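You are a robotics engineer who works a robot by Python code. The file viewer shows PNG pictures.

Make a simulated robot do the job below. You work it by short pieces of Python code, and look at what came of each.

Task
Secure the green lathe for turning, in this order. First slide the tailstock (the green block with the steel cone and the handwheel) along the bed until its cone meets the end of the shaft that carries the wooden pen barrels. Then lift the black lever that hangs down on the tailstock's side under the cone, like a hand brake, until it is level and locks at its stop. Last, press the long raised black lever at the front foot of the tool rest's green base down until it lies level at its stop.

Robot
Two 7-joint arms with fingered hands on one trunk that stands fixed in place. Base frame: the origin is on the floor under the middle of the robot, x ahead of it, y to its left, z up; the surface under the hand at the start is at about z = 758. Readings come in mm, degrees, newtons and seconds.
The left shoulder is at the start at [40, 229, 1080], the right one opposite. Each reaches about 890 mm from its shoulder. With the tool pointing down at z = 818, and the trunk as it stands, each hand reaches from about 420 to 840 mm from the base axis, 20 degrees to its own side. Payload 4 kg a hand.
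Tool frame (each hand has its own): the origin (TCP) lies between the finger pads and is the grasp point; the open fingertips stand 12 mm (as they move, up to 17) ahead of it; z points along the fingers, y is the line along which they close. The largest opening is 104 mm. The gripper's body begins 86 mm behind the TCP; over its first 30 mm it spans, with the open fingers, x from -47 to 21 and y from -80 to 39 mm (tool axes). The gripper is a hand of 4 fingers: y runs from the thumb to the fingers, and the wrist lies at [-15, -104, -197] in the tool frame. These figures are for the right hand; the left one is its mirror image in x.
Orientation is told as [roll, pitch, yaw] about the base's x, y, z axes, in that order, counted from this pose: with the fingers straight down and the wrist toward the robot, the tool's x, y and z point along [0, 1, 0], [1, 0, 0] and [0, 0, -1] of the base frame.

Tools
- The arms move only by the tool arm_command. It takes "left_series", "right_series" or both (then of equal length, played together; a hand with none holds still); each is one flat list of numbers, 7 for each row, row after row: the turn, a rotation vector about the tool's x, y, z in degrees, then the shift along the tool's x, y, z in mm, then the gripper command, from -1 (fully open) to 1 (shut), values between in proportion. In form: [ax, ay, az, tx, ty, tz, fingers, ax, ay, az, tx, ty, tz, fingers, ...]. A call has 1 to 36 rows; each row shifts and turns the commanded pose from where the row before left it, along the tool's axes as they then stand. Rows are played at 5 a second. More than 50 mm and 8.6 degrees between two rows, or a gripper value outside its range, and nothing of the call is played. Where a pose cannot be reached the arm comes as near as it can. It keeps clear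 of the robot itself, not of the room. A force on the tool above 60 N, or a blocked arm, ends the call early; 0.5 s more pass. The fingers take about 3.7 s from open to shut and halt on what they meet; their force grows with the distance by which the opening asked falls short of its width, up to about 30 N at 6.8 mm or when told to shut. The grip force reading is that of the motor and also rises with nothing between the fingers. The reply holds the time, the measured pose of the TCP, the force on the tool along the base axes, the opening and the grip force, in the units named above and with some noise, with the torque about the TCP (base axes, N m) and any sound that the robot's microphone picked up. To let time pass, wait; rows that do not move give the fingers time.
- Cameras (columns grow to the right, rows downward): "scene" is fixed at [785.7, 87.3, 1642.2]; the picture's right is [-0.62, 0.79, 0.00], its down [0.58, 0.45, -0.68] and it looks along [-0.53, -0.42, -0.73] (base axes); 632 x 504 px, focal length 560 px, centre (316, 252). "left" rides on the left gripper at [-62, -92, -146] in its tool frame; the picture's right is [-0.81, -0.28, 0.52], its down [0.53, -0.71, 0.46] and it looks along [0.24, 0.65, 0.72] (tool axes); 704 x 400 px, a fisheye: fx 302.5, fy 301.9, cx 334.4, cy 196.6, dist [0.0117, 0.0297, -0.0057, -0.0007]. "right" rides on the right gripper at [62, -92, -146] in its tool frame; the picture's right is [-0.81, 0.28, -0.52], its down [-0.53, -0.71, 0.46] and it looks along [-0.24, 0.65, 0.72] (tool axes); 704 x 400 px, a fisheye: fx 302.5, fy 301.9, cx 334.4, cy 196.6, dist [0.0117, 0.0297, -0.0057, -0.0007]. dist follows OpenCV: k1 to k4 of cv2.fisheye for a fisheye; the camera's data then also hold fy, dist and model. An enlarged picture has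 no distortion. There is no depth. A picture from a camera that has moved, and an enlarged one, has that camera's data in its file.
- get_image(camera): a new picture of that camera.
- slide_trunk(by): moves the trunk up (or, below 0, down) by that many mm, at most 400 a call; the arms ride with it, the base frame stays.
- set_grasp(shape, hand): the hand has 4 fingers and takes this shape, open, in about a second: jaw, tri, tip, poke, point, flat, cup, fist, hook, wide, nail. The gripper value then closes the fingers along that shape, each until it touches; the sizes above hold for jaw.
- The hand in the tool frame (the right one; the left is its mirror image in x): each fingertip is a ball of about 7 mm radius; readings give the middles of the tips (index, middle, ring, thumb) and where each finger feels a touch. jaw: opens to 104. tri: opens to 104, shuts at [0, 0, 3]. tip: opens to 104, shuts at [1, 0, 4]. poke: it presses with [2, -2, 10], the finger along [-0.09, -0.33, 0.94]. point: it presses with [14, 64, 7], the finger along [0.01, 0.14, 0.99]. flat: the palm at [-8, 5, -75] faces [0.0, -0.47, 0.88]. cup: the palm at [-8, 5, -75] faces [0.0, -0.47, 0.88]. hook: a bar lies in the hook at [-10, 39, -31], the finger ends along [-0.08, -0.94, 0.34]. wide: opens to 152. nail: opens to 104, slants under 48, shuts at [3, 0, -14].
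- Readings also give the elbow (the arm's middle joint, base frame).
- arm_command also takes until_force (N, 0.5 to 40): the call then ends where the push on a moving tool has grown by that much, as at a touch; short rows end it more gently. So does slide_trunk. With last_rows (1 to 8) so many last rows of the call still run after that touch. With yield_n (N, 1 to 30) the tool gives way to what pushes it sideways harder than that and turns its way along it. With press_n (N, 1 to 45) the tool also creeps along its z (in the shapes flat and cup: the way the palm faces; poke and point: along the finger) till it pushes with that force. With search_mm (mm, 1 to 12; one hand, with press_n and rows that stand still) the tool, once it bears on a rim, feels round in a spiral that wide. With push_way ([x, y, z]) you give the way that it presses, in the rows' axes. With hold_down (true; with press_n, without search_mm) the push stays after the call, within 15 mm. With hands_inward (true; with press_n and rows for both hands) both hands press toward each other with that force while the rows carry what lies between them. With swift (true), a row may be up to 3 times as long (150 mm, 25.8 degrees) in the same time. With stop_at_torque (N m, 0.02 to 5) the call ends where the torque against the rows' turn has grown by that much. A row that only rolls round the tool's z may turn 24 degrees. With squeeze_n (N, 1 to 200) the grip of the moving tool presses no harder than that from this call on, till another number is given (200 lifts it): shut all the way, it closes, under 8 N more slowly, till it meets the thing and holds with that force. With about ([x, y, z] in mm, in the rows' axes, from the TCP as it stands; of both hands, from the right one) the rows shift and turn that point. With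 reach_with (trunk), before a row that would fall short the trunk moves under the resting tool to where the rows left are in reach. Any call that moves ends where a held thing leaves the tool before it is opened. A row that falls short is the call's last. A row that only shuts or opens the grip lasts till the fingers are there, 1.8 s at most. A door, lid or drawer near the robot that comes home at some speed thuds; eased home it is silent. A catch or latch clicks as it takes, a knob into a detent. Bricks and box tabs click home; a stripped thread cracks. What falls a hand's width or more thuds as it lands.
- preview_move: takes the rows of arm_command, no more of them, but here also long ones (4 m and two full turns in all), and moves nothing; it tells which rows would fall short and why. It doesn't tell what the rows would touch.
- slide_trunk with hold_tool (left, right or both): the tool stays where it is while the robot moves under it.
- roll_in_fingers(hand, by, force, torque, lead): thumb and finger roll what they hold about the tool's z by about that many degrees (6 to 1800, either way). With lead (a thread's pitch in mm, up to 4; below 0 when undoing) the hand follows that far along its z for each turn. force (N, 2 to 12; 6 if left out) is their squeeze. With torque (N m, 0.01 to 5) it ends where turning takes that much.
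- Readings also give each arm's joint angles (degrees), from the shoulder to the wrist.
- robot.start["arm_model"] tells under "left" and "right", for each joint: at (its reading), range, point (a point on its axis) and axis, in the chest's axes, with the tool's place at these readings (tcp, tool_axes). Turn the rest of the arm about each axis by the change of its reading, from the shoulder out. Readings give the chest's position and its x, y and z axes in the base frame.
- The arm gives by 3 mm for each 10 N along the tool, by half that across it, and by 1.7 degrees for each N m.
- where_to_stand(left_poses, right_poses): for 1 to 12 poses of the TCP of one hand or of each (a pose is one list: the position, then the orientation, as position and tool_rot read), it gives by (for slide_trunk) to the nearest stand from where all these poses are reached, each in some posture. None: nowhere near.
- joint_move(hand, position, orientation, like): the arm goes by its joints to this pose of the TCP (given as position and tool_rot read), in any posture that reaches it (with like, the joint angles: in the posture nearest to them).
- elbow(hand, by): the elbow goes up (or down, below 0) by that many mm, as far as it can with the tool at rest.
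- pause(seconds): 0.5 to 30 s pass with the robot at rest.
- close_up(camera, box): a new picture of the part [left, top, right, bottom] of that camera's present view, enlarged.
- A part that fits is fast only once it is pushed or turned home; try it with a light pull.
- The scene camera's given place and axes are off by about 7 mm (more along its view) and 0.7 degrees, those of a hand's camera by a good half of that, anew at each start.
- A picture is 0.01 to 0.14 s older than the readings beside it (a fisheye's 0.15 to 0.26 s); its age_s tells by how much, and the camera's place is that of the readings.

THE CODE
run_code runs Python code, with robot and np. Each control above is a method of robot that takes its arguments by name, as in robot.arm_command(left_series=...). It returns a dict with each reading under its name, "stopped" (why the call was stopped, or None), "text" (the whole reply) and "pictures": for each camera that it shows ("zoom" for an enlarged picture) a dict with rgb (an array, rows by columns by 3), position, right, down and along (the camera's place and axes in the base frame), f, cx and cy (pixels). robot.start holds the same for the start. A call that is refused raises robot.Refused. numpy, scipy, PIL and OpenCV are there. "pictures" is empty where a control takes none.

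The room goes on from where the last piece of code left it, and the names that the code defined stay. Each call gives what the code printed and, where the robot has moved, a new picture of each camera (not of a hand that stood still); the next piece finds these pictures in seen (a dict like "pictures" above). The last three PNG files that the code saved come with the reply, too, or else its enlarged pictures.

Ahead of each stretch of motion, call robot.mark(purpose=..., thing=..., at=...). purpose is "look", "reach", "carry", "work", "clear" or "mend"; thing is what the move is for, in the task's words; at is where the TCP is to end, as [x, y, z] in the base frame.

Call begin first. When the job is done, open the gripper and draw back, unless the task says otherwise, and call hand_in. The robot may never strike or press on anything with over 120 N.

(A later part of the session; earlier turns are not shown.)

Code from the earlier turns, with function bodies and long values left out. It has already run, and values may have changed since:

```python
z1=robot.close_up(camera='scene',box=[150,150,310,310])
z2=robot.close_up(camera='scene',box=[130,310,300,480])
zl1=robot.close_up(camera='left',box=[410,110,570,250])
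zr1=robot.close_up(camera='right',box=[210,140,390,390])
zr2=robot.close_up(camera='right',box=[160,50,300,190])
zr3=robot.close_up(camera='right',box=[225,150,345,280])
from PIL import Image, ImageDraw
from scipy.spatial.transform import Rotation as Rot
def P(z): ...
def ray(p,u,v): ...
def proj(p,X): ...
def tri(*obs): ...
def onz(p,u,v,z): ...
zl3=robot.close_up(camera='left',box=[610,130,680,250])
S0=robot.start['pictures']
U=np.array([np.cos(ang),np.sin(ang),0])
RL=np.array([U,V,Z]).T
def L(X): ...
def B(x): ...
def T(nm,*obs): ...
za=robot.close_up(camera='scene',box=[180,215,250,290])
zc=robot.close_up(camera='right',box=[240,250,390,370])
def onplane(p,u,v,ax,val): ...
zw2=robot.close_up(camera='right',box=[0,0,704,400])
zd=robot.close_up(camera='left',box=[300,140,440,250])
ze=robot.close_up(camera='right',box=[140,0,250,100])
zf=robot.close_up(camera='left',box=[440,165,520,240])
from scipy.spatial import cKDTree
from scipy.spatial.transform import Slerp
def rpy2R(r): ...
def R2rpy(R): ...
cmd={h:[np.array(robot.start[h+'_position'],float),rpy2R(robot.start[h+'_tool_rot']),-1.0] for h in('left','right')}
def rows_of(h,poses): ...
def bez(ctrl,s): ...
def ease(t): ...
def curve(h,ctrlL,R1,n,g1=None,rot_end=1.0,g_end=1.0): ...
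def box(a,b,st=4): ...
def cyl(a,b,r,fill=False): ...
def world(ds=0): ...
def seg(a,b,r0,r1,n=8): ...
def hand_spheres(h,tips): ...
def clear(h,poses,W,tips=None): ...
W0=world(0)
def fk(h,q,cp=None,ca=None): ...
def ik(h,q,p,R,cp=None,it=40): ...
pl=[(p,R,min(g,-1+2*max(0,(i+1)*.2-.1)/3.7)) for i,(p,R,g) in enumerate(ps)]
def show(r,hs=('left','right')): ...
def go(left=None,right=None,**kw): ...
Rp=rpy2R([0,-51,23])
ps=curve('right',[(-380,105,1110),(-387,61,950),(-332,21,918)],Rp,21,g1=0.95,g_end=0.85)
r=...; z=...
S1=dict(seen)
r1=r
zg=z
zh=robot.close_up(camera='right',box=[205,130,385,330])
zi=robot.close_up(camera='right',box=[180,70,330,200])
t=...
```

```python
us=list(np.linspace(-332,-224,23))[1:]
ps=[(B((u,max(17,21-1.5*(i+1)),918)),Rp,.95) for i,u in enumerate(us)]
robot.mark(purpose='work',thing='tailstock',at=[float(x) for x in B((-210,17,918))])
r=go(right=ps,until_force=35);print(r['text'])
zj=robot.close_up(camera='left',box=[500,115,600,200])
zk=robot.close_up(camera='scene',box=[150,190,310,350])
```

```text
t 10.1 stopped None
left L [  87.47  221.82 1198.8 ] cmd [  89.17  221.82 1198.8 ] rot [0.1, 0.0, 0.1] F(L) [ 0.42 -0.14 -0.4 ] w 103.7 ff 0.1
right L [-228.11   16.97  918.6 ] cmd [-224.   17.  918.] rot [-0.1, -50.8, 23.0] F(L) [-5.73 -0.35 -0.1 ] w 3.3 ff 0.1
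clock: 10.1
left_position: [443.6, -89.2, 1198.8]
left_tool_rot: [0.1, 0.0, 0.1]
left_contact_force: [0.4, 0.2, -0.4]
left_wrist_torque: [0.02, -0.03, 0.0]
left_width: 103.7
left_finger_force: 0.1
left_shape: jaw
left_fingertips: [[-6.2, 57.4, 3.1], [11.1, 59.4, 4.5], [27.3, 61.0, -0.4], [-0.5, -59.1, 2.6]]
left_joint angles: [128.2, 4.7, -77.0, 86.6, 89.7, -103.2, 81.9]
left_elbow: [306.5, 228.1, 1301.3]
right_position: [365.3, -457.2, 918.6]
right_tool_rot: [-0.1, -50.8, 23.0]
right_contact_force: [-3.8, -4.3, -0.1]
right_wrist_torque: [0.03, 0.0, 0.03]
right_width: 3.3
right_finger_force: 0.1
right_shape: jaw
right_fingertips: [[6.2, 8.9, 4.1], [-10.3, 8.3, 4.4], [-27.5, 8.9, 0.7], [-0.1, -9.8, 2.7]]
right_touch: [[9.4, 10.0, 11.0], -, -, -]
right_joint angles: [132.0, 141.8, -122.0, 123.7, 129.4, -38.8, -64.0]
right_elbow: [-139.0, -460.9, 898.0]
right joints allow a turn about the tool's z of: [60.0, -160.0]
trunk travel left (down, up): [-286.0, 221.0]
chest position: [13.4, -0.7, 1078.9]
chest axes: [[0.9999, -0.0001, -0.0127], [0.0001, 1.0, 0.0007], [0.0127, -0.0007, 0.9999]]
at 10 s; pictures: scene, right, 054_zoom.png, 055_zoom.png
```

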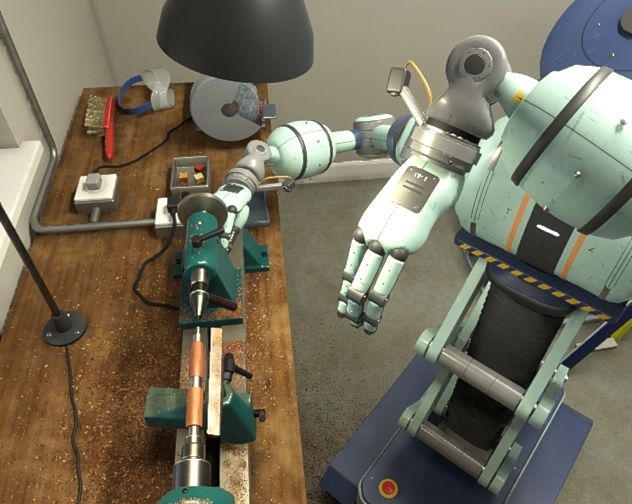

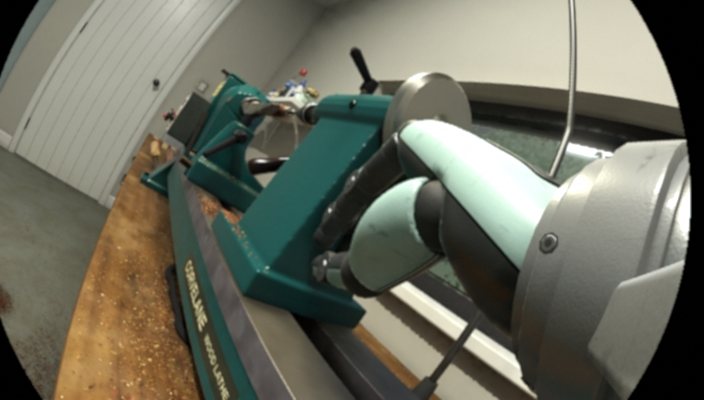

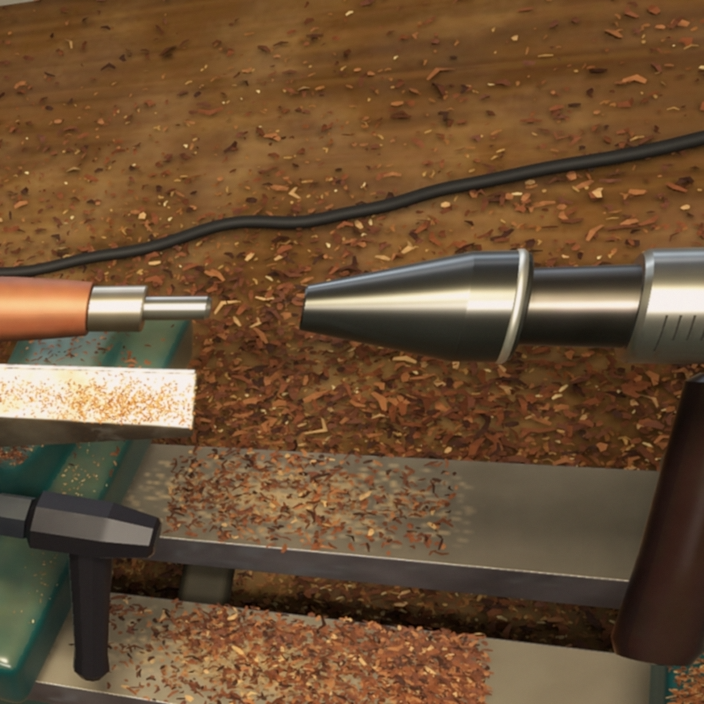

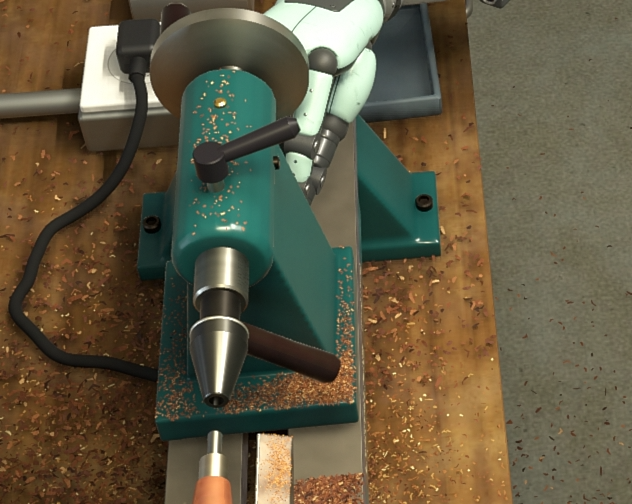

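```python
a=onplane(P(zj),211,307,2,1018);b=onplane(P(zj),303,308,2,1018);gap=a[0]-b[0];print(a,b,gap)
u0=-224
us=list(np.arange(u0+4,u0+gap-5,4));us+=list(np.arange(us[-1]+1.5,u0+gap+12,1.5))
print(us)
ps=[(B((u,17,918)),Rp,.95) for u in us]
robot.mark(purpose='work',thing='tailstock',at=[float(x) for x in B((u0+gap-3,17,918))])
r=go(right=ps,until_force=9);print(r['text'])
zj=robot.close_up(camera='left',box=[500,115,600,200])
zk=robot.close_up(camera='scene',box=[150,190,310,350])
```

```text
[  -1.    -0.4 1018. ] [ -19.7    0.1 1018. ] 18.7
[np.float64(-220.0), np.float64(-216.0), np.float64(-212.0), np.float64(-210.5), np.float64(-209.0), np.float64(-207.5), np.float64(-206.0), np.float64(-204.5), np.float64(-203.0), np.float64(-201.5), np.float64(-200.0), np.float64(-198.5), np.float64(-197.0), np.float64(-195.5), np.float64(-194.0)]
t 13.5 stopped None
left L [  87.19  222.1  1199.  ] cmd [  89.17  221.82 1198.8 ] rot [0.1, 0.0, 0.1] F(L) [ 0.71 -0.71  0.3 ] w 103.7 ff 0.0
right L [-197.64   18.46  918.3 ] cmd [-194.   17.  918.] rot [-0.2, -50.9, 22.9] F(L) [-6.15 -0.07  0.4 ] w 2.5 ff 0.1
clock: 13.5
left_position: [443.2, -89.2, 1199.0]
left_tool_rot: [0.1, 0.0, 0.1]
left_contact_force: [1.0, 0.0, 0.3]
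left_wrist_torque: [0.0, 0.0, -0.01]
left_width: 103.7
left_finger_force: 0.0
left_shape: jaw
left_fingertips: [[-6.2, 57.4, 3.1], [11.1, 59.4, 4.5], [27.3, 61.0, -0.4], [-0.5, -59.1, 2.6]]
left_joint angles: [128.2, 4.7, -77.0, 86.6, 89.7, -103.2, 81.9]
left_elbow: [306.5, 228.1, 1301.3]
right_position: [385.8, -434.6, 918.3]
right_tool_rot: [-0.2, -50.9, 22.9]
right_contact_force: [-4.3, -4.4, 0.4]
right_wrist_torque: [0.0, 0.0, 0.03]
right_width: 2.5
right_finger_force: 0.1
right_shape: jaw
right_fingertips: [[6.2, 8.9, 4.1], [-10.3, 8.3, 4.4], [-27.5, 8.9, 0.7], [-0.1, -9.8, 2.7]]
right_touch: [[10.2, 9.8, 11.5], -, -, -]
right_joint angles: [132.2, 138.4, -126.2, 126.2, 126.5, -32.1, -61.4]
right_elbow: [-126.6, -476.0, 906.3]
right joints allow a turn about the tool's z of: [50.0, -170.0]
trunk travel left (down, up): [-286.0, 221.0]
chest position: [13.1, -0.6, 1078.9]
chest axes: [[0.9999, -0.0001, -0.0123], [0.0001, 1.0, 0.0006], [0.0123, -0.0006, 0.9999]]
at 13 s; pictures: scene, right, 058_zoom.png, 059_zoom.png
```

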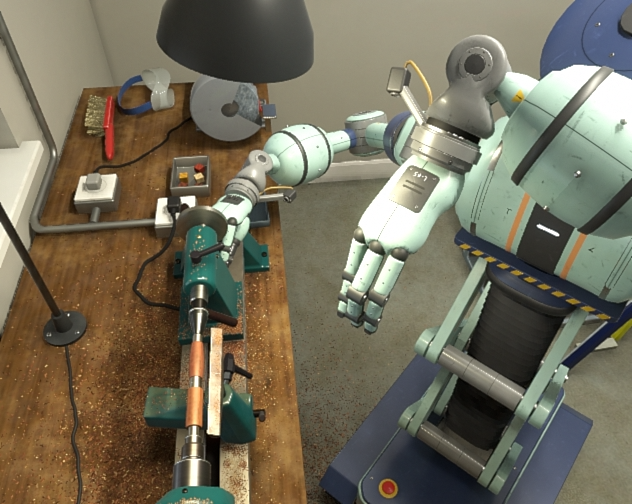

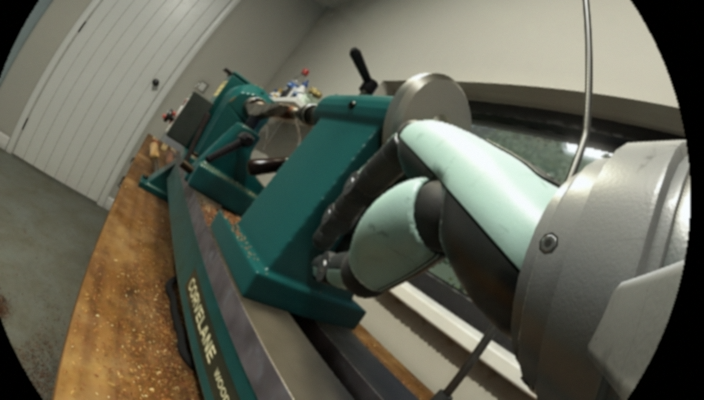

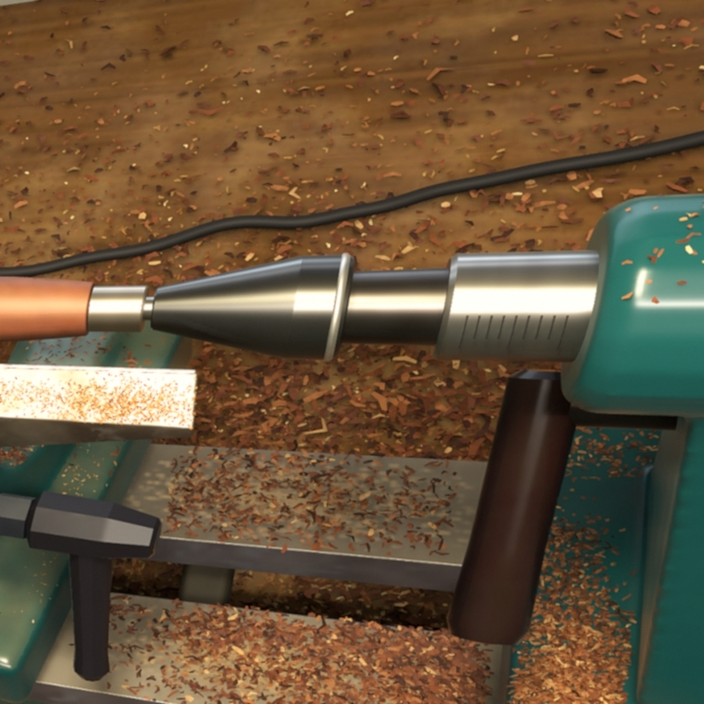

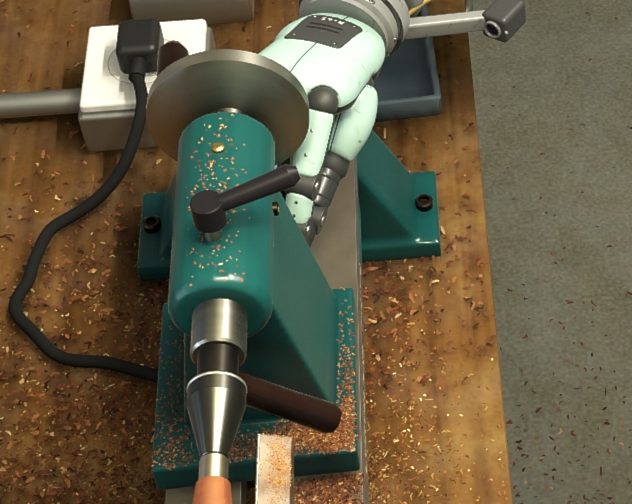

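```python
us=list(np.arange(-192.8,-183,1.2))
ps=[(B((u,17,918)),Rp,.95) for u in us]
robot.mark(purpose='work',thing='tailstock',at=[float(x) for x in B((-194,17,918))])
r=go(right=ps,until_force=9);print(r['text'])
zj=robot.close_up(camera='left',box=[500,115,600,200])
zj2=robot.close_up(camera='left',box=[520,150,620,250])
zm=robot.close_up(camera='right',box=[180,80,330,230])
```

```text
t 15.7 stopped stopped in row 8 (right hand): the force on the tool changed by as much as was asked; the commanded pose now lies on the row's line, as far along as the tool got
left L [  88.32  222.81 1198.8 ] cmd [  89.17  221.82 1198.8 ] rot [0.2, 0.0, 0.1] F(L) [-0.71 -0.28 -0.6 ] w 103.7 ff 0.0
right L [-195.8    15.63  918.7 ] cmd [-195.8    15.63  918.7 ] rot [0.0, -51.0, 22.6] F(L) [-9.19 -0.28 -0.7 ] w 3.4 ff 0.0
clock: 15.7
left_position: [443.5, -87.9, 1198.8]
left_tool_rot: [0.2, 0.0, 0.1]
left_contact_force: [-0.3, -0.7, -0.6]
left_wrist_torque: [0.02, 0.01, -0.02]
left_width: 103.7
left_finger_force: 0.0
left_shape: jaw
left_fingertips: [[-6.2, 57.4, 3.1], [11.1, 59.4, 4.5], [27.3, 61.0, -0.4], [-0.5, -59.1, 2.6]]
left_joint angles: [128.2, 4.7, -77.0, 86.6, 89.7, -103.2, 81.9]
left_elbow: [306.5, 228.1, 1301.3]
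right_position: [389.1, -435.3, 918.7]
right_tool_rot: [0.0, -51.0, 22.6]
right_contact_force: [-6.3, -6.7, -0.7]
right_wrist_torque: [0.03, 0.02, 0.01]
right_width: 3.4
right_finger_force: 0.0
right_shape: jaw
right_fingertips: [[6.6, 8.9, 4.0], [-11.7, 8.6, 3.8], [-27.5, 8.9, 0.7], [-0.1, -9.8, 2.7]]
right_touch: [[10.5, 9.6, 12.7], -, -, -]
right_joint angles: [132.2, 138.2, -126.5, 126.5, 126.0, -31.0, -61.0]
right_elbow: [-129.1, -475.6, 906.1]
right joints allow a turn about the tool's z of: [50.0, -170.0]
trunk travel left (down, up): [-285.0, 222.0]
chest position: [12.9, -1.1, 1078.9]
chest axes: [[0.9999, -0.0001, -0.0121], [0.0001, 1.0, 0.0012], [0.0121, -0.0012, 0.9999]]
stopped in row 8 (right hand): the force on the tool changed by as much as was asked; the commanded pose now lies on the row's line, as far along as the tool got
at 16 s; pictures: scene, 062_zoom.png, 063_zoom.png, 064_zoom.png
```

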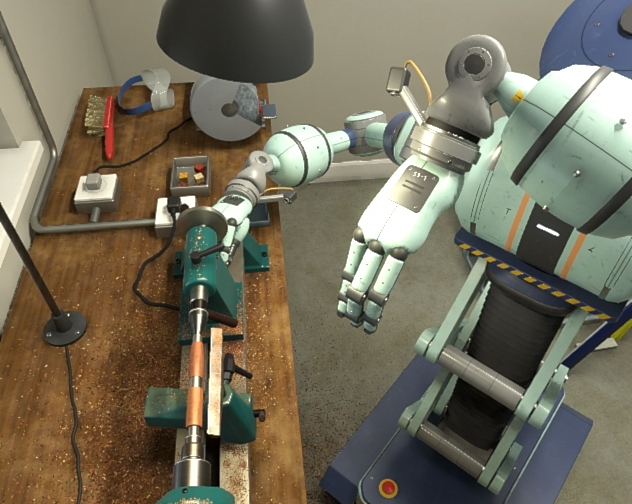

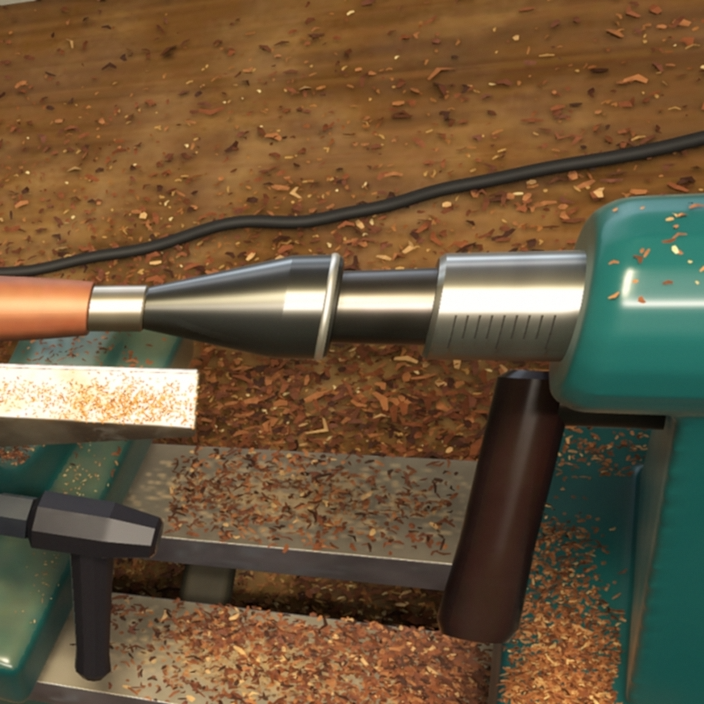

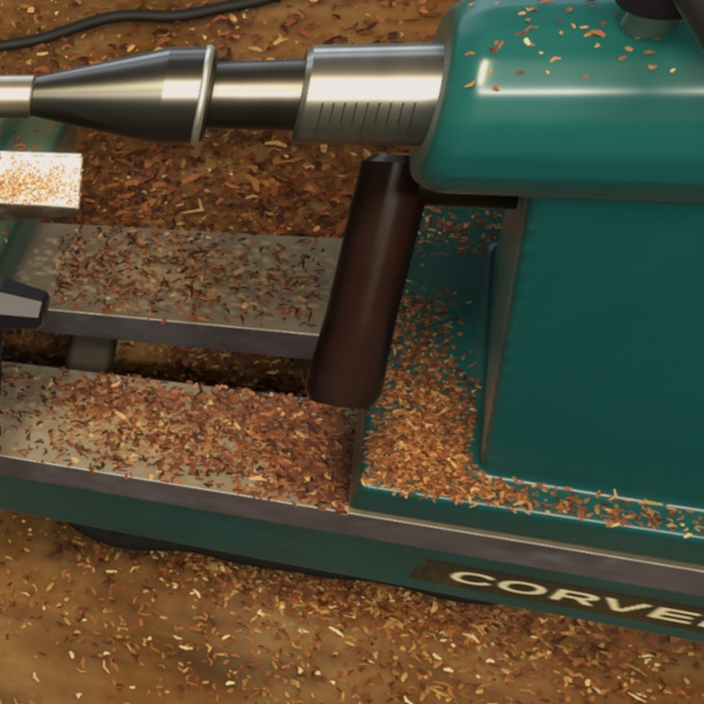

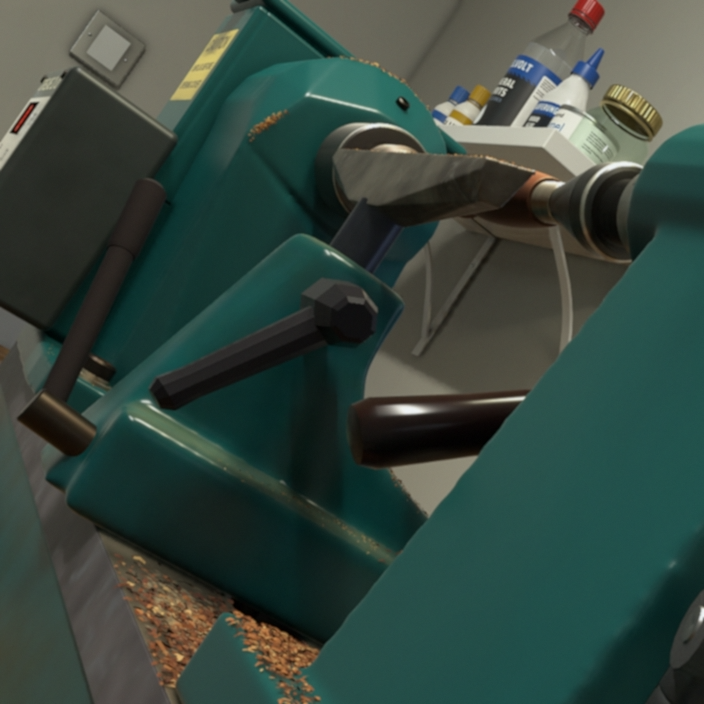

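```python
from scipy.optimize import least_squares
zn=robot.close_up(camera='scene',box=[170,270,260,350])
r2=r
# observations: name -> list of (camera, picture, u, v, tailstock moved?)
OBS={
'shaft end':[('s',z2,265,51,0),('l',zl1,501,218,0),('r',zr2,514,326,0),('r',zi,458,285,0)],
'cone tip':[('s',z1,222,378,0),('r',zr3,325,62,0),('l',zl3,77,190,0),('l',zj,144,308,1)],
'ts lever end':[('s',za,453,349,0),('r',zr3,150,508,0),('r',zh,223,128,0),('r',zm,352,433,1),('l',zj2,344,393,1)],
'b lever end':[('s',z2,456,321,0),('l',zf,74,390,0),('r',zr2,178,190,0),('r',zi,139,268,0),('r',zm,153,183,0)],
'b hub':[('s',z2,463,306,0),('l',zf,372,568,0),('r',zr2,180,411,0),('r',zi,46,435,0),('r',zm,30,407,0)],
'b root':[('l',zf,402,518,0),('r',zr2,226,417,0),('r',zi,86,460,0),('r',zm,84,438,0)],
'qhub':[('s',z1,216,156,0),('r',zr3,570,373,0)],
'qend':[('s',z1,297,131,0),('r',zr3,428,449,0)],
'oil':[('s',z1,225,115,0),('r',zr3,617,654,0)],
'screw':[('s',z1,279,172,0),('r',zr3,434,630,0)],
'footbolt':[('s',z1,424,327,0),('r',zr1,167,622,0)],
'basec1':[('s',za,496,430,0),('r',zr3,98,610,0),('l',zl3,380,607,0),('r',zh,134,257,0),('l',zj2,362,484,1),('r',zm,226,611,1)],
'basec2':[('s',za,487,131,0),('r',zc,117,447,0),('r',zh,249,437,0)],
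'bedend':[('s',z1,353,207,0),('r',zr1,291,644,0)],
'restc1':[('s',z2,306,54,0),('l',zl1,490,270,0),('r',zr2,462,326,0)],
'restc2':[('s',z2,338,55,0),('l',zl1,488,316,0),('r',zr2,418,338,0)],
'clamphead':[('s',z2,357,132,0),('l',zl1,459,398,0),('r',zr2,366,424,0),('r',zi,284,368,0),('r',zm,358,318,0)],
'clampend':[('s',z2,424,198,0),('l',zl1,406,511,0),('r',zr2,257,468,0),('r',zi,136,420,0),('r',zm,155,396,0)],
'hbolt':[('l',zd,484,356,0),('r',ze,404,483,0)],
'boxc':[('l',zd,178,360,0),('r',ze,224,135,0),('r',zi,86,179,0),('r',zm,75,69,0)],
}
def adj(p,e):
    p=dict(p);M=np.array([p['right'],p['down'],p['along']]).T
    p['position']=p['position']+M@e[:3];M=M@Rot.from_rotvec(e[3:],degrees=True).as_matrix()
    p['right'],p['down'],p['along']=M.T;return p
names=list(OBS)
X0=[tri(*[(P(z),u,v) for c,z,u,v,m in OBS[n] if not m])[0] for n in names]
tipX=np.array(r1['right_position'])+rpy2R(r1['right_tool_rot'])@r1['right_fingertips'][0]
KN=[('r',zh,461,367,tipX),('s',zg,462,106,S1['right']['position'])]
def resid(x):
    E=dict(s=x[0:6],l=x[6:12],r=x[12:18]);ds=x[18];X=x[19:].reshape(-1,3)
    out=list(E['s']/[5,5,8,.5,.5,.5])+list(E['l']/[2.5,2.5,3,.3,.3,.3])+list(E['r']/[2.5,2.5,3,.3,.3,.3])
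    al=[(c,z,u,v,Xi+m*ds*U) for n,Xi in zip(names,X) for c,z,u,v,m in OBS[n]]+KN
    for c,z,u,v,Y in al:
        p=adj(P(z),E[c]);dep=(Y-p['position'])@p['along']
        out+=list((proj(p,Y)-[u,v])*dep/p['f']/1.0)
    return np.array(out)
s=least_squares(resid,np.r_[np.zeros(18),118,np.ravel(X0)],loss='soft_l1')
E=dict(s=s.x[0:6],l=s.x[6:12],r=s.x[12:18]);ds=s.x[18];print(E,ds,np.sqrt(np.mean(s.fun[18:]**2)))
PT={n:L(x) for n,x in zip(names,s.x[19:].reshape(-1,3))}
for n in names: print(n,PT[n])
ul=PT['ts lever end'][0]+ds
A=lambda c,z: adj(P(z),E[c])
print('lever plane u',ul)
print('axis zm',onplane(A('r',zm),352,433,0,ul),onplane(A('r',zm),503,423,0,ul),'edges',onplane(A('r',zm),400,397,0,ul),onplane(A('r',zm),404,466,0,ul))
print('axis za',onplane(A('s',za),453,349,0,ul-ds),onplane(A('s',za),280,283,0,ul-ds))
print('axis zr3',onplane(A('r',zr3),150,508,0,ul-ds),onplane(A('r',zr3),354,433,0,ul-ds))
for zz in (955,965,975): print('top end',onplane(A('l',zj2),387,160,2,zz),'shaft edge',onplane(A('l',zj2),470,206,2,zz),'shaft mid zl3',onplane(A('l',zl3),585,289,2,zz))
```

```text
{'s': array([ 1.73, -2.17, -1.23,  0.21, -0.27, -0.45]), 'l': array([ 3.69, -1.43,  4.45,  0.22,  0.09,  0.03]), 'r': array([-0.36, -0.64,  3.99,  0.02,  0.31,  0.26])} 117.31633470447095 0.6592309793302986
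shaft end [  -1.74   -1.35 1020.64]
cone tip [-105.57   -0.68 1020.97]
ts lever end [-184.87   42.65  932.61]
b lever end [108.81  76.26 960.65]
b hub [ 64.9   76.38 887.31]
b root [ 62.72  60.58 886.46]
qhub [-212.42   -0.96 1065.08]
qend [-222.12   39.71 1068.47]
oil [-269.42   -1.08 1042.96]
screw [-249.17   24.23 1018.4 ]
footbolt [-354.01   90.47  777.38]
basec1 [-196.54   48.61  888.19]
basec2 [-307.4    49.98  887.81]
bedend [-383.43   51.29  864.29]
restc1 [  -0.98   16.62 1017.58]
restc2 [  -2.53   30.72 1012.07]
clamphead [  4.26  32.9  957.11]
clampend [ 17.26  61.55 912.17]
hbolt [230.99  38.48 892.96]
boxc [283.07  99.24 991.43]
lever plane u -67.55047207871833
axis zm [-67.6  42.4 931.9] [-67.6  14.2 951.7] edges [-67.6  37.9 943.9] [-67.6  28.5 931.6]
axis za [-184.9   42.7  932.5] [-184.9    3.4  961.9]
axis zr3 [-184.9   43.4  933.9] [-184.9   -6.5  959.6]
top end [-69.1 -26.2 955. ] shaft edge [-86.1 -11.5 955. ] shaft mid zl3 [-204.1  -17.5  955. ]
top end [-67.9 -19.4 965. ] shaft edge [-84.4  -5.1 965. ] shaft mid zl3 [-199.3  -10.9  965. ]
top end [-66.6 -12.5 975. ] shaft edge [-82.7   1.4 975. ] shaft mid zl3 [-194.6   -4.3  975. ]
at 16 s; pictures: 066_zoom.png
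```

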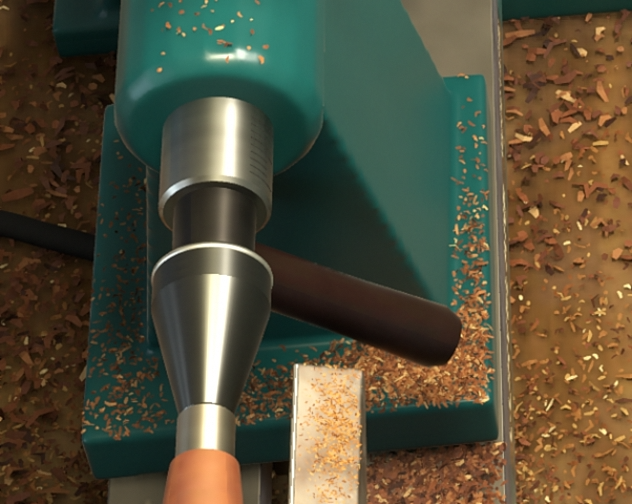

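```python
robot.mark(purpose='reach',thing='black lever on the tailstock',at=[float(x) for x in B((-70,110,840))])
r=robot.set_grasp(shape='flat',hand='left');print(r['text'])
FT=np.array(r['left_fingertips'])
zo=robot.close_up(camera='scene',box=[280,130,480,350])
g=robot.get_image(camera='left')
Image.fromarray(g['pictures']['left']['rgb']).save('l.png');Image.fromarray(P(zo)['rgb']).save('s.png')
```

```text
clock: 16.6
left_position: [443.5, -87.7, 1198.9]
left_tool_rot: [0.1, 0.0, 0.1]
left_contact_force: [0.2, 0.3, 0.8]
left_wrist_torque: [-0.01, -0.02, 0.01]
left_width: 0.3
left_finger_force: 0.1
left_shape: flat
left_fingertips: [[-12.5, 92.9, -20.9], [10.9, 103.7, -17.3], [32.4, 92.9, -17.7], [-47.5, 52.8, -44.4]]
left_joint angles: [128.2, 4.7, -77.0, 86.6, 89.7, -103.2, 81.9]
left_elbow: [306.8, 225.8, 1299.7]
right_position: [389.0, -435.0, 918.7]
right_tool_rot: [-0.1, -51.0, 22.6]
right_contact_force: [-6.9, -6.7, 0.7]
right_wrist_torque: [-0.01, 0.03, 0.06]
right_width: 3.9
right_finger_force: 0.0
right_shape: jaw
right_fingertips: [[6.6, 8.9, 4.0], [-11.7, 8.6, 3.8], [-27.5, 8.9, 0.7], [-0.1, -9.8, 2.7]]
right_touch: [[10.1, 9.1, 12.0], -, -, -]
right_joint angles: [132.1, 138.2, -126.5, 126.6, 125.9, -31.0, -61.0]
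right_elbow: [-129.1, -475.6, 906.1]
trunk travel left (down, up): [-285.0, 222.0]
chest position: [13.0, -0.9, 1078.9]
chest axes: [[0.9999, -0.0001, -0.0122], [0.0001, 1.0, 0.0009], [0.0122, -0.0009, 0.9999]]
at 17 s; pictures: scene, left, l.png, s.png
```

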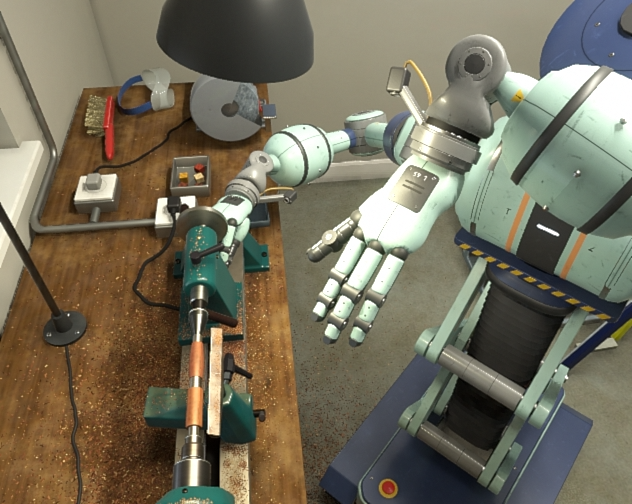

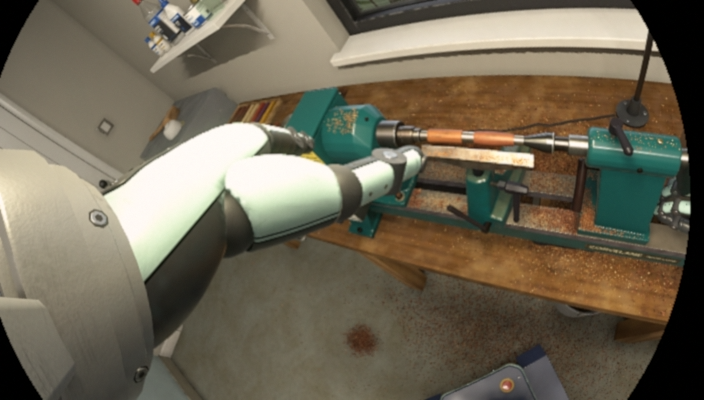

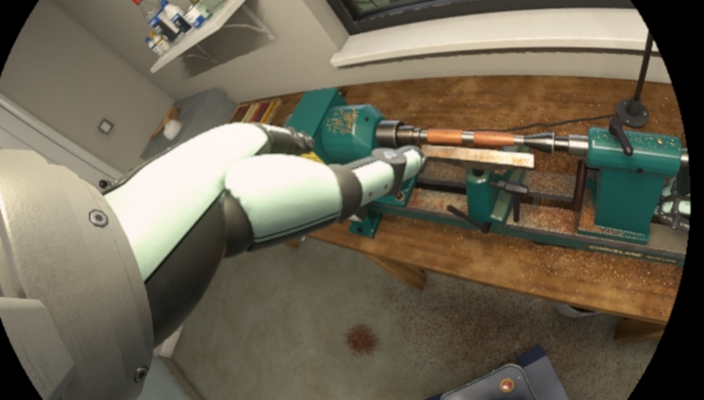

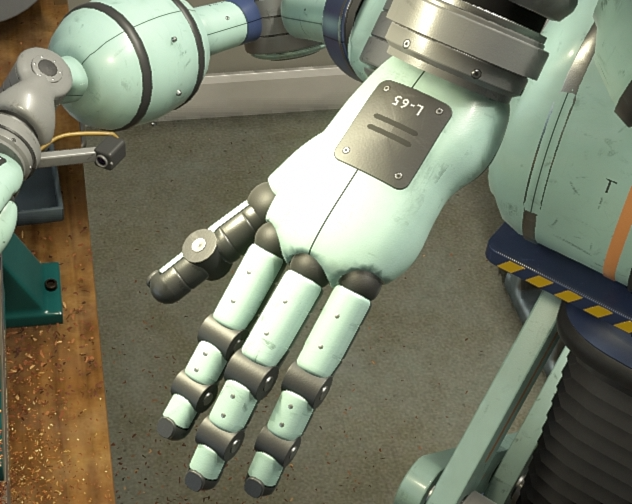

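```python
r3=r
pL=np.array(r['left_position']);RLh=rpy2R(r['left_tool_rot'])
def on_toolx(p,u,v,x):
    o,d=ray(p,u,v);o=RLh.T@(o-pL);d=RLh.T@d
    return o+d*(x-o[0])/d[0]
aH=np.array([0,.882,.471]);nH=np.array([0,-.471,.882])
for t in FT: print('tip px',proj(A('s',zo),pL+RLh@t),t@aH,t@nH)
for nm,q,x in [('tip',(201,474),10.9),('dip',(219,441),10.5),('pip',(250,375),10),('mcp',(305,275),9)]:
    X=on_toolx(A('s',zo),*q,x);print(nm,X,X@aH,X@nH)
zp=robot.close_up(camera='left',box=[230,105,330,185])
print(proj(A('l',zp),pL+RLh@FT[0]),proj(P(zp),pL+RLh@FT[0]))
```

```text
tip px [184.79 430.43] 72.0939 -62.189699999999995
tip px [214.39 482.84] 83.3151 -64.1013
tip px [274.4  492.74] 73.60110000000002 -59.36729999999999
tip px [178.42 295.12] 25.657200000000003 -64.0296
tip [ 10.9  112.97 -34.09] 83.58111413301266 -83.27912801801982
dip [ 10.5  101.35 -42.63] 69.31514009437639 -85.33417949479592
pip [ 10.    82.11 -63.85] 42.34184850264686 -94.99168727386287
mcp [  9.    47.22 -89.64] -0.5721970253460161 -101.29770743376149
[464.95 309.47] [506.29 297.07]
at 17 s; pictures: 071_zoom.png
```

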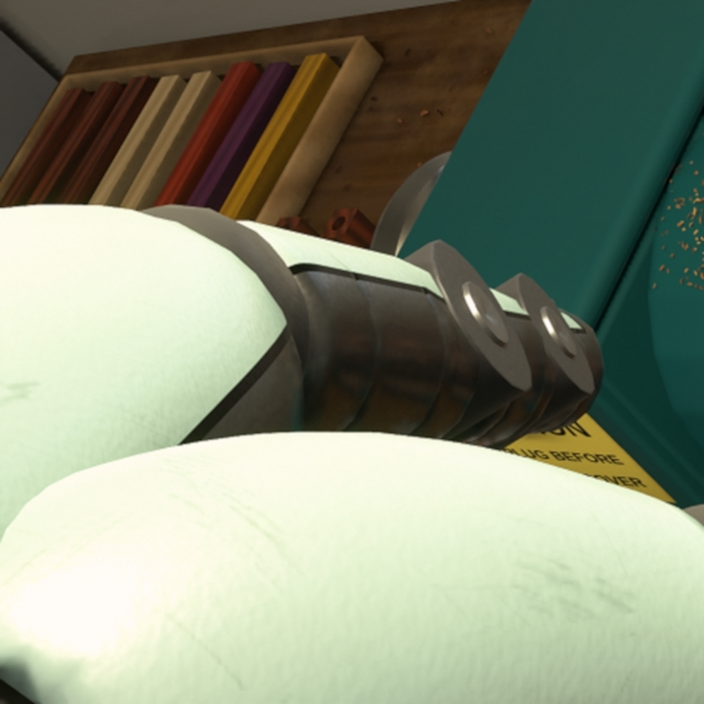

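```python
zq=robot.close_up(camera='left',box=[350,120,450,200])
print('thumb raw',proj(P(zq),pL+RLh@FT[3]),'adj',proj(A('l',zq),pL+RLh@FT[3]))
print('scene raw',[proj(P(zo),pL+RLh@t) for t in FT])
KN=KN[:2]+[('s',zo,*q,pL+RLh@t) for q,t in zip([(171,425),(198,478),(258,487),(165,288)],FT)]
def fit():
    global E,ds,PT,names,X0
    names=list(OBS)
    X0=[tri(*[(dict(P(z),position=P(z)['position']-m*117.5*U),u,v) for c,z,u,v,m in OBS[n]])[0] for n in names]
    s=least_squares(resid,np.r_[np.zeros(18),118,np.ravel(X0)],loss='soft_l1')
    E=dict(s=s.x[0:6],l=s.x[6:12],r=s.x[12:18]);ds=s.x[18];print(E,ds,np.sqrt(np.mean(s.fun[18:]**2)),s.fun[-2*len(KN):])
    PT={n:L(x) for n,x in zip(names,s.x[19:].reshape(-1,3))}
    for n in names: print(n,PT[n])
fit()
print('thumb adj',proj(A('l',zq),pL+RLh@FT[3]),'index',proj(A('l',zp),pL+RLh@FT[0]))
for nm,q,x in [('tip',(201,474),10.9),('dip',(219,441),10.5),('pip',(250,375),10),('mcp',(305,275),9)]:
    X=on_toolx(A('s',zo),*q,x);print(nm,X,X@aH,X@nH)
```

```text
thumb raw [-82.08  63.09] adj [-128.48   73.42]
scene raw [array([184.16, 420.5 ]), array([214.33, 472.59]), array([274.52, 481.95]), array([176.56, 285.18])]
{'s': array([11.84, -0.04, -5.97,  0.29, -0.74, -0.28]), 'l': array([ 1.19, -0.18,  3.42,  0.07,  0.01, -0.05]), 'r': array([-1.11, -0.96,  1.91,  0.13,  0.24,  0.08])} 117.89684539970865 0.7155492468411657 [ 0.94  1.66 -1.83  2.51  0.01  0.23  0.76 -0.29  0.49 -0.03  0.06  1.56]
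shaft end [   0.06    0.78 1020.69]
cone tip [-104.21    1.16 1021.08]
ts lever end [-184.03   44.11  932.34]
b lever end [111.15  78.8  959.92]
b hub [ 66.97  78.56 886.26]
b root [ 64.72  62.67 885.5 ]
qhub [-211.65    0.93 1065.94]
qend [-221.47   41.71 1069.23]
oil [-268.79    0.55 1043.99]
screw [-248.57   25.84 1019.07]
footbolt [-354.37   90.95  776.57]
basec1 [-195.77   50.03  887.42]
basec2 [-307.25   50.97  887.4 ]
bedend [-383.55   51.83  864.35]
restc1 [   0.8    18.75 1017.47]
restc2 [  -0.78   32.89 1011.89]
clamphead [  6.04  34.92 956.72]
clampend [ 19.06  63.6  911.38]
hbolt [233.71  41.31 892.15]
boxc [286.17 102.34 990.85]
thumb adj [-95.47  56.85] index [492.1 294.7]
tip [ 10.9  103.01 -18.82] 81.98720193648697 -65.12005848513625
dip [ 10.5   90.85 -27.66] 67.10121440986477 -67.19047898135358
pip [ 10.    70.59 -49.57] 38.913270261505076 -76.9659858275931
mcp [  9.    34.04 -76.27] -5.898539724802182 -83.30230200892336
at 17 s; pictures: 072_zoom.png
```

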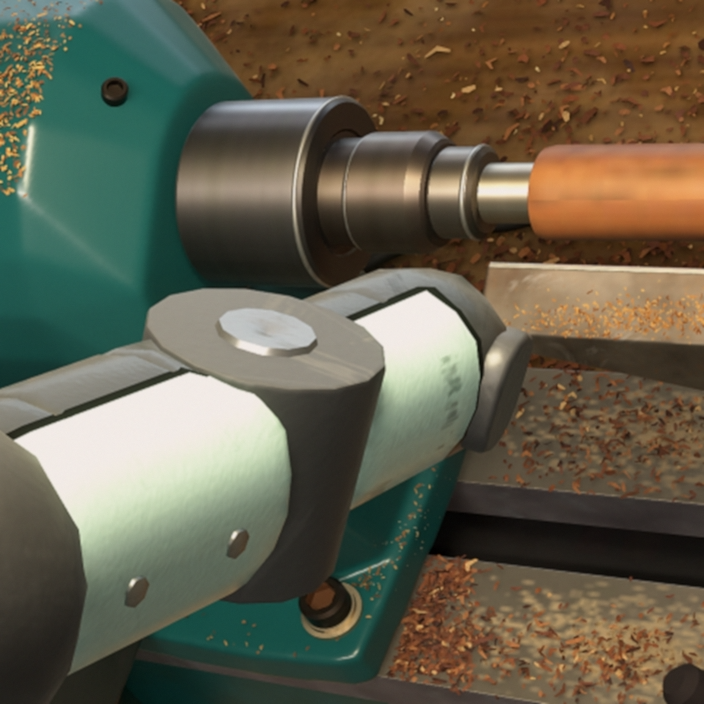

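```python
def world2():
    W=world(118)
    return {k:cKDTree(t.data+[0,0,5 if k not in('bench',) else 0]) for k,t in W.items()}
W2=world2()
MT=np.array([10.9,104.5,-18.5])
def tcp_for(tipL,R,t=None): return B(tipL)-R@(MT if t is None else t)
def tipcurve(h,ctrlL,R1,n,t,rot_end=1.0):
    p,R,g=cmd[h];sl=Slerp([0,1],Rot.from_matrix([R,R1]));c=[p+R@t]+[B(x) for x in ctrlL];out=[]
    for i in range(1,n+1):
        Ri=sl(ease(min(1,i/n/rot_end))).as_matrix();out.append((bez(c,ease(i/n))-Ri@t,Ri,g))
    return out
R2=rpy2R([0,-34,-78])
f2=RL.T@(R2@aH);print(f2,L(cmd['left'][0]+cmd['left'][1]@MT))
ps=tipcurve('left',[(60,130,1060),(-15,120,915),(-48,72,908)],R2,18,MT,0.9)
lift=[(tcp_for(x,R2),R2,-1) for x in[(-76,29,908),(-76,29,920),(-76,33,935),(-76,35,950),(-76,35,960)]]
print(clear('left',ps,W2,FT));print(clear('left',lift,W2,FT))
print(robot.preview_move(left_series=rows_of('left',ps+lift))['text'])
q=r3['left_joint angles']
for i,(p,R,g) in enumerate(ps+lift):
    q,e=ik('left',q,p,R)
    if i%3==2: print(i,q,round(e,3),'elbow',L(fk('left',q)[2][3]),'wrist',L(fk('left',q)[2][5]),'cam',L(p+R@[-62,-92,-146]))
print('right cam',L(P(zm)['position']))
rr=np.array(rows_of('left',ps)).reshape(-1,7);print(np.linalg.norm(rr[:,3:6],axis=1).max(),np.linalg.norm(rr[:,:3],axis=1).max())
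```

```text
[-0.54 -0.83  0.1 ] [ 170.86  155.75 1217.32]
[((24.4, 14), 'clamp'), ((32.9, 17), 'tslever'), ((35.3, 17), 'bed'), ((35.5, 17), 'ts_base'), ((46.1, 17), 'banjo'), ((57.2, 17), 'ts_body'), ((59.0, 17), 'blever'), ((79.3, 9), 'rest')]
[((-4.3, 2), 'tslever'), ((9.6, 0), 'ts_base'), ((11.3, 0), 'ts_body'), ((20.3, 0), 'clamp'), ((33.0, 0), 'bed'), ((42.3, 4), 'barrel'), ((43.7, 0), 'banjo'), ((48.7, 4), 'rest')]
every row is in reach
left fingertips at the last pose, as now bent (base frame): [[434.0, -329.0, 956.0], [459.0, -336.0, 959.0], [477.0, -321.0, 953.0], [390.0, -291.0, 953.0]]
2 [120.97   8.78 -78.5  101.57  82.49 -92.72  84.93] 0.0 elbow [ 250.22  541.33 1262.75] wrist [  16.49  336.22 1323.9 ] cam [ -39.66  277.78 1277.41]
5 [111.37  13.06 -83.53 118.75  66.13 -79.13  87.88] 0.0 elbow [ 285.71  541.6  1208.  ] wrist [  20.8   367.92 1218.04] cam [ -48.99  320.79 1177.57]
8 [ 98.61  16.71 -92.94 126.15  41.35 -62.69  84.56] 0.0 elbow [ 313.3   544.45 1129.15] wrist [  44.08  379.14 1103.9 ] cam [ -36.87  349.39 1067.95]
11 [  87.14   18.97 -100.01  120.39   22.46  -40.76   75.77] 0.0 elbow [ 322.82  554.34 1058.01] wrist [  77.02  360.17 1009.85] cam [ -9.23 349.75 975.5 ]
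14 [  81.97   17.21 -103.11  108.5    14.89  -19.58   68.96] 0.0 elbow [ 314.82  548.13 1026.01] wrist [104.5  322.32 953.76] cam [ 18.05 327.44 918.76]
17 [  80.86   13.95 -103.69  102.32   13.73  -13.57   67.52] 0.0 elbow [ 302.92  532.8  1018.67] wrist [104.31 298.93 939.3 ] cam [ 18.42 308.12 903.82]
20 [  85.39    6.09 -103.96   95.81   18.03  -13.5    69.48] 0.0 elbow [ 275.24  493.78 1044.92] wrist [ 76.35 259.9  966.28] cam [ -9.58 269.12 930.82]
right cam [-331.    138.66  939.8 ]
32.51315837250234 6.4755308698238485
at 17 s; pictures: scene
```

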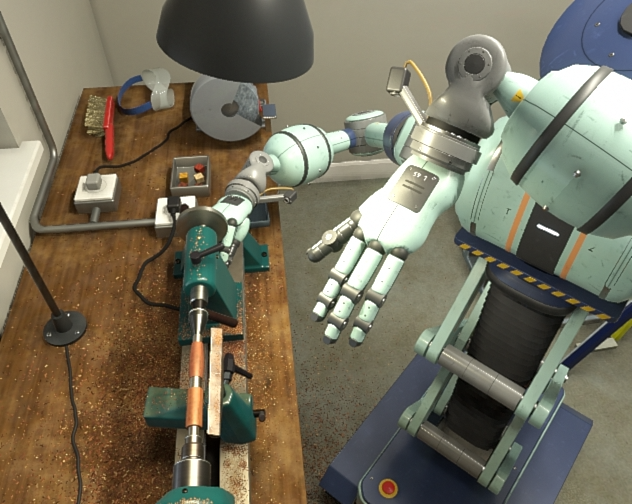

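```python
ps=tipcurve('left',[(55,130,1060),(-22,122,917),(-53,65,909)],R2,18,MT,0.9)
print(clear('left',ps,W2,FT))
robot.mark(purpose='reach',thing='black lever on the tailstock',at=[float(x) for x in tcp_for((-76,29,909),R2)])
r=go(left=ps);print(r['text'])
def tipsL(r,h='left'): return np.array([L(np.array(r[h+'_position'])+rpy2R(r[h+'_tool_rot'])@t) for t in r[h+'_fingertips']])
print(tipsL(r));r4=r
z5=robot.close_up(camera='right',box=[150,80,330,250])
z6=robot.close_up(camera='scene',box=[180,280,300,380])
```

```text
[((24.3, 17), 'clamp'), ((26.0, 17), 'tslever'), ((29.3, 17), 'ts_base'), ((34.5, 17), 'bed'), ((46.1, 17), 'banjo'), ((49.2, 17), 'ts_body'), ((59.6, 17), 'blever'), ((78.6, 9), 'rest')]
t 21.4 stopped None
left L [-21.35 137.46 835.  ] cmd [-20.59 134.92 835.23] rot [0.0, -33.9, -77.9] F(L) [ 0.35 -0.78  0.2 ] w 0.3 ff 0.1
right L [-195.87   15.7   918.4 ] cmd [-195.8    15.63  918.7 ] rot [-0.3, -51.1, 22.9] F(L) [-10.47  -1.13   1.  ] w 4.0 ff 0.1
clock: 21.4
left_position: [426.3, -225.8, 835.0]
left_tool_rot: [0.0, -33.9, -77.9]
left_contact_force: [0.8, -0.3, 0.2]
left_wrist_torque: [-0.01, 0.01, -0.01]
left_width: 0.3
left_finger_force: 0.1
left_shape: flat
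left_fingertips: [[-11.4, 94.2, -20.2], [10.1, 105.2, -18.5], [31.9, 98.6, -24.4], [-40.0, 55.5, -46.6]]
left_joint angles: [81.6, 13.2, -103.5, 104.5, 12.3, -16.6, 69.3]
left_elbow: [378.4, 279.2, 1017.2]
right_position: [389.0, -435.3, 918.4]
right_tool_rot: [-0.3, -51.1, 22.9]
right_contact_force: [-6.6, -8.2, 1.0]
right_wrist_torque: [-0.02, 0.02, 0.01]
right_width: 4.0
right_finger_force: 0.1
right_shape: jaw
right_fingertips: [[5.7, 8.8, 3.9], [-11.7, 8.6, 3.8], [-27.5, 8.9, 0.7], [-0.1, -9.8, 2.7]]
right_touch: [[9.9, 9.7, 11.9], -, -, -]
right_joint angles: [132.2, 138.0, -126.1, 126.5, 126.2, -31.4, -60.9]
right_elbow: [-125.4, -476.6, 902.4]
left joints allow a turn about the tool's z of: [300.0, -160.0]
trunk travel left (down, up): [-285.0, 222.0]
chest position: [13.1, -1.4, 1077.6]
chest axes: [[0.9999, 0.0, -0.0123], [0.0001, 1.0, 0.001], [0.0123, -0.001, 0.9999]]
[[-67.28  87.47 904.31]
 [-54.7   67.33 909.03]
 [-31.63  62.85 910.25]
 [-65.84 142.33 904.63]]
at 21 s; pictures: scene, left, 076_zoom.png, 077_zoom.png
```

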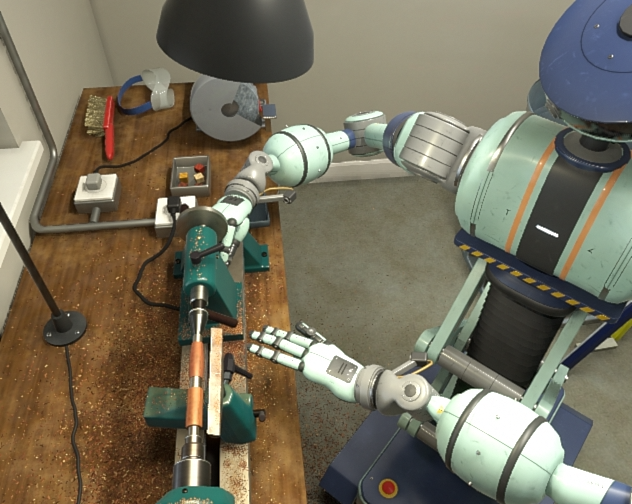

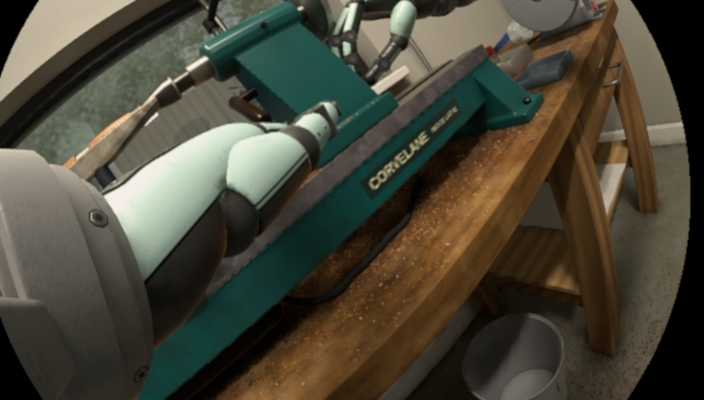

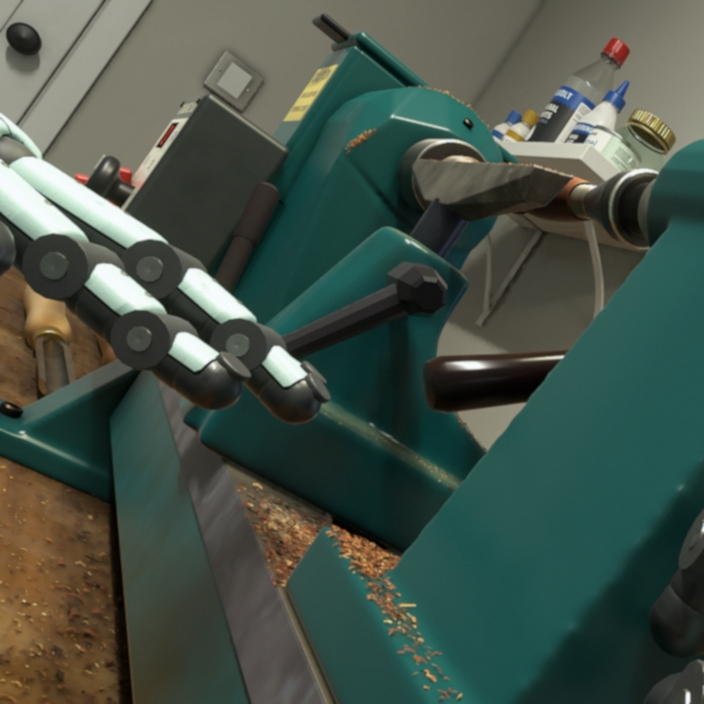

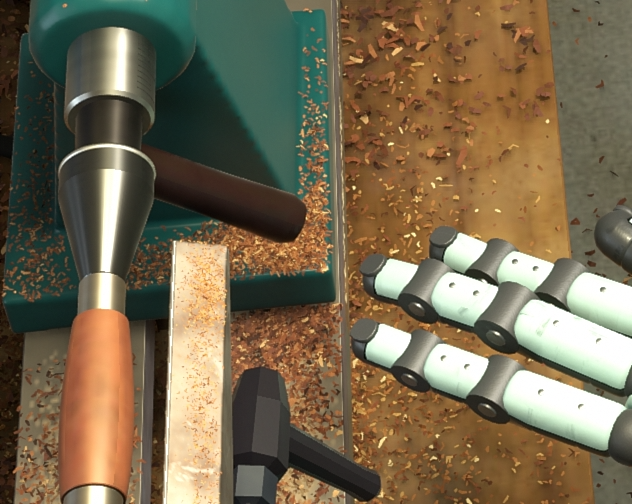

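```python
z7=robot.close_up(camera='left',box=[190,40,310,150])
FT=np.array(r['left_fingertips']);TL=tipsL(r)
for t in TL[:3]: print(t,proj(A('r',z5),B(t)),proj(A('s',z6),B(t)))
T('mid tip',(A('r',z5),297,396),(A('s',z6),381,279))
T('idx tip',(A('r',z5),215,383),(A('s',z6),450,249))
T('lever end',(A('r',z5),427,385),(A('s',z6),300,221))
print(proj(A('l',z7),B(PT['ts lever end']+[ds,0,0])))
```

```text
[-67.28  87.47 904.31] [218.59 385.22] [443.72 254.05]
[-54.7   67.33 909.03] [295.77 399.35] [380.29 284.29]
[-31.63  62.85 910.25] [298.03 385.78] [367.79 345.56]
mid tip [-55.9  67.8 910.1] [0.1, 0.1]
idx tip [-68.9  89.2 904.5] [0.4, 0.4]
lever end [-66.2  44.4 930.8] [0.4, 0.4]
[482.87 518.37]
at 21 s; pictures: 079_zoom.png
```

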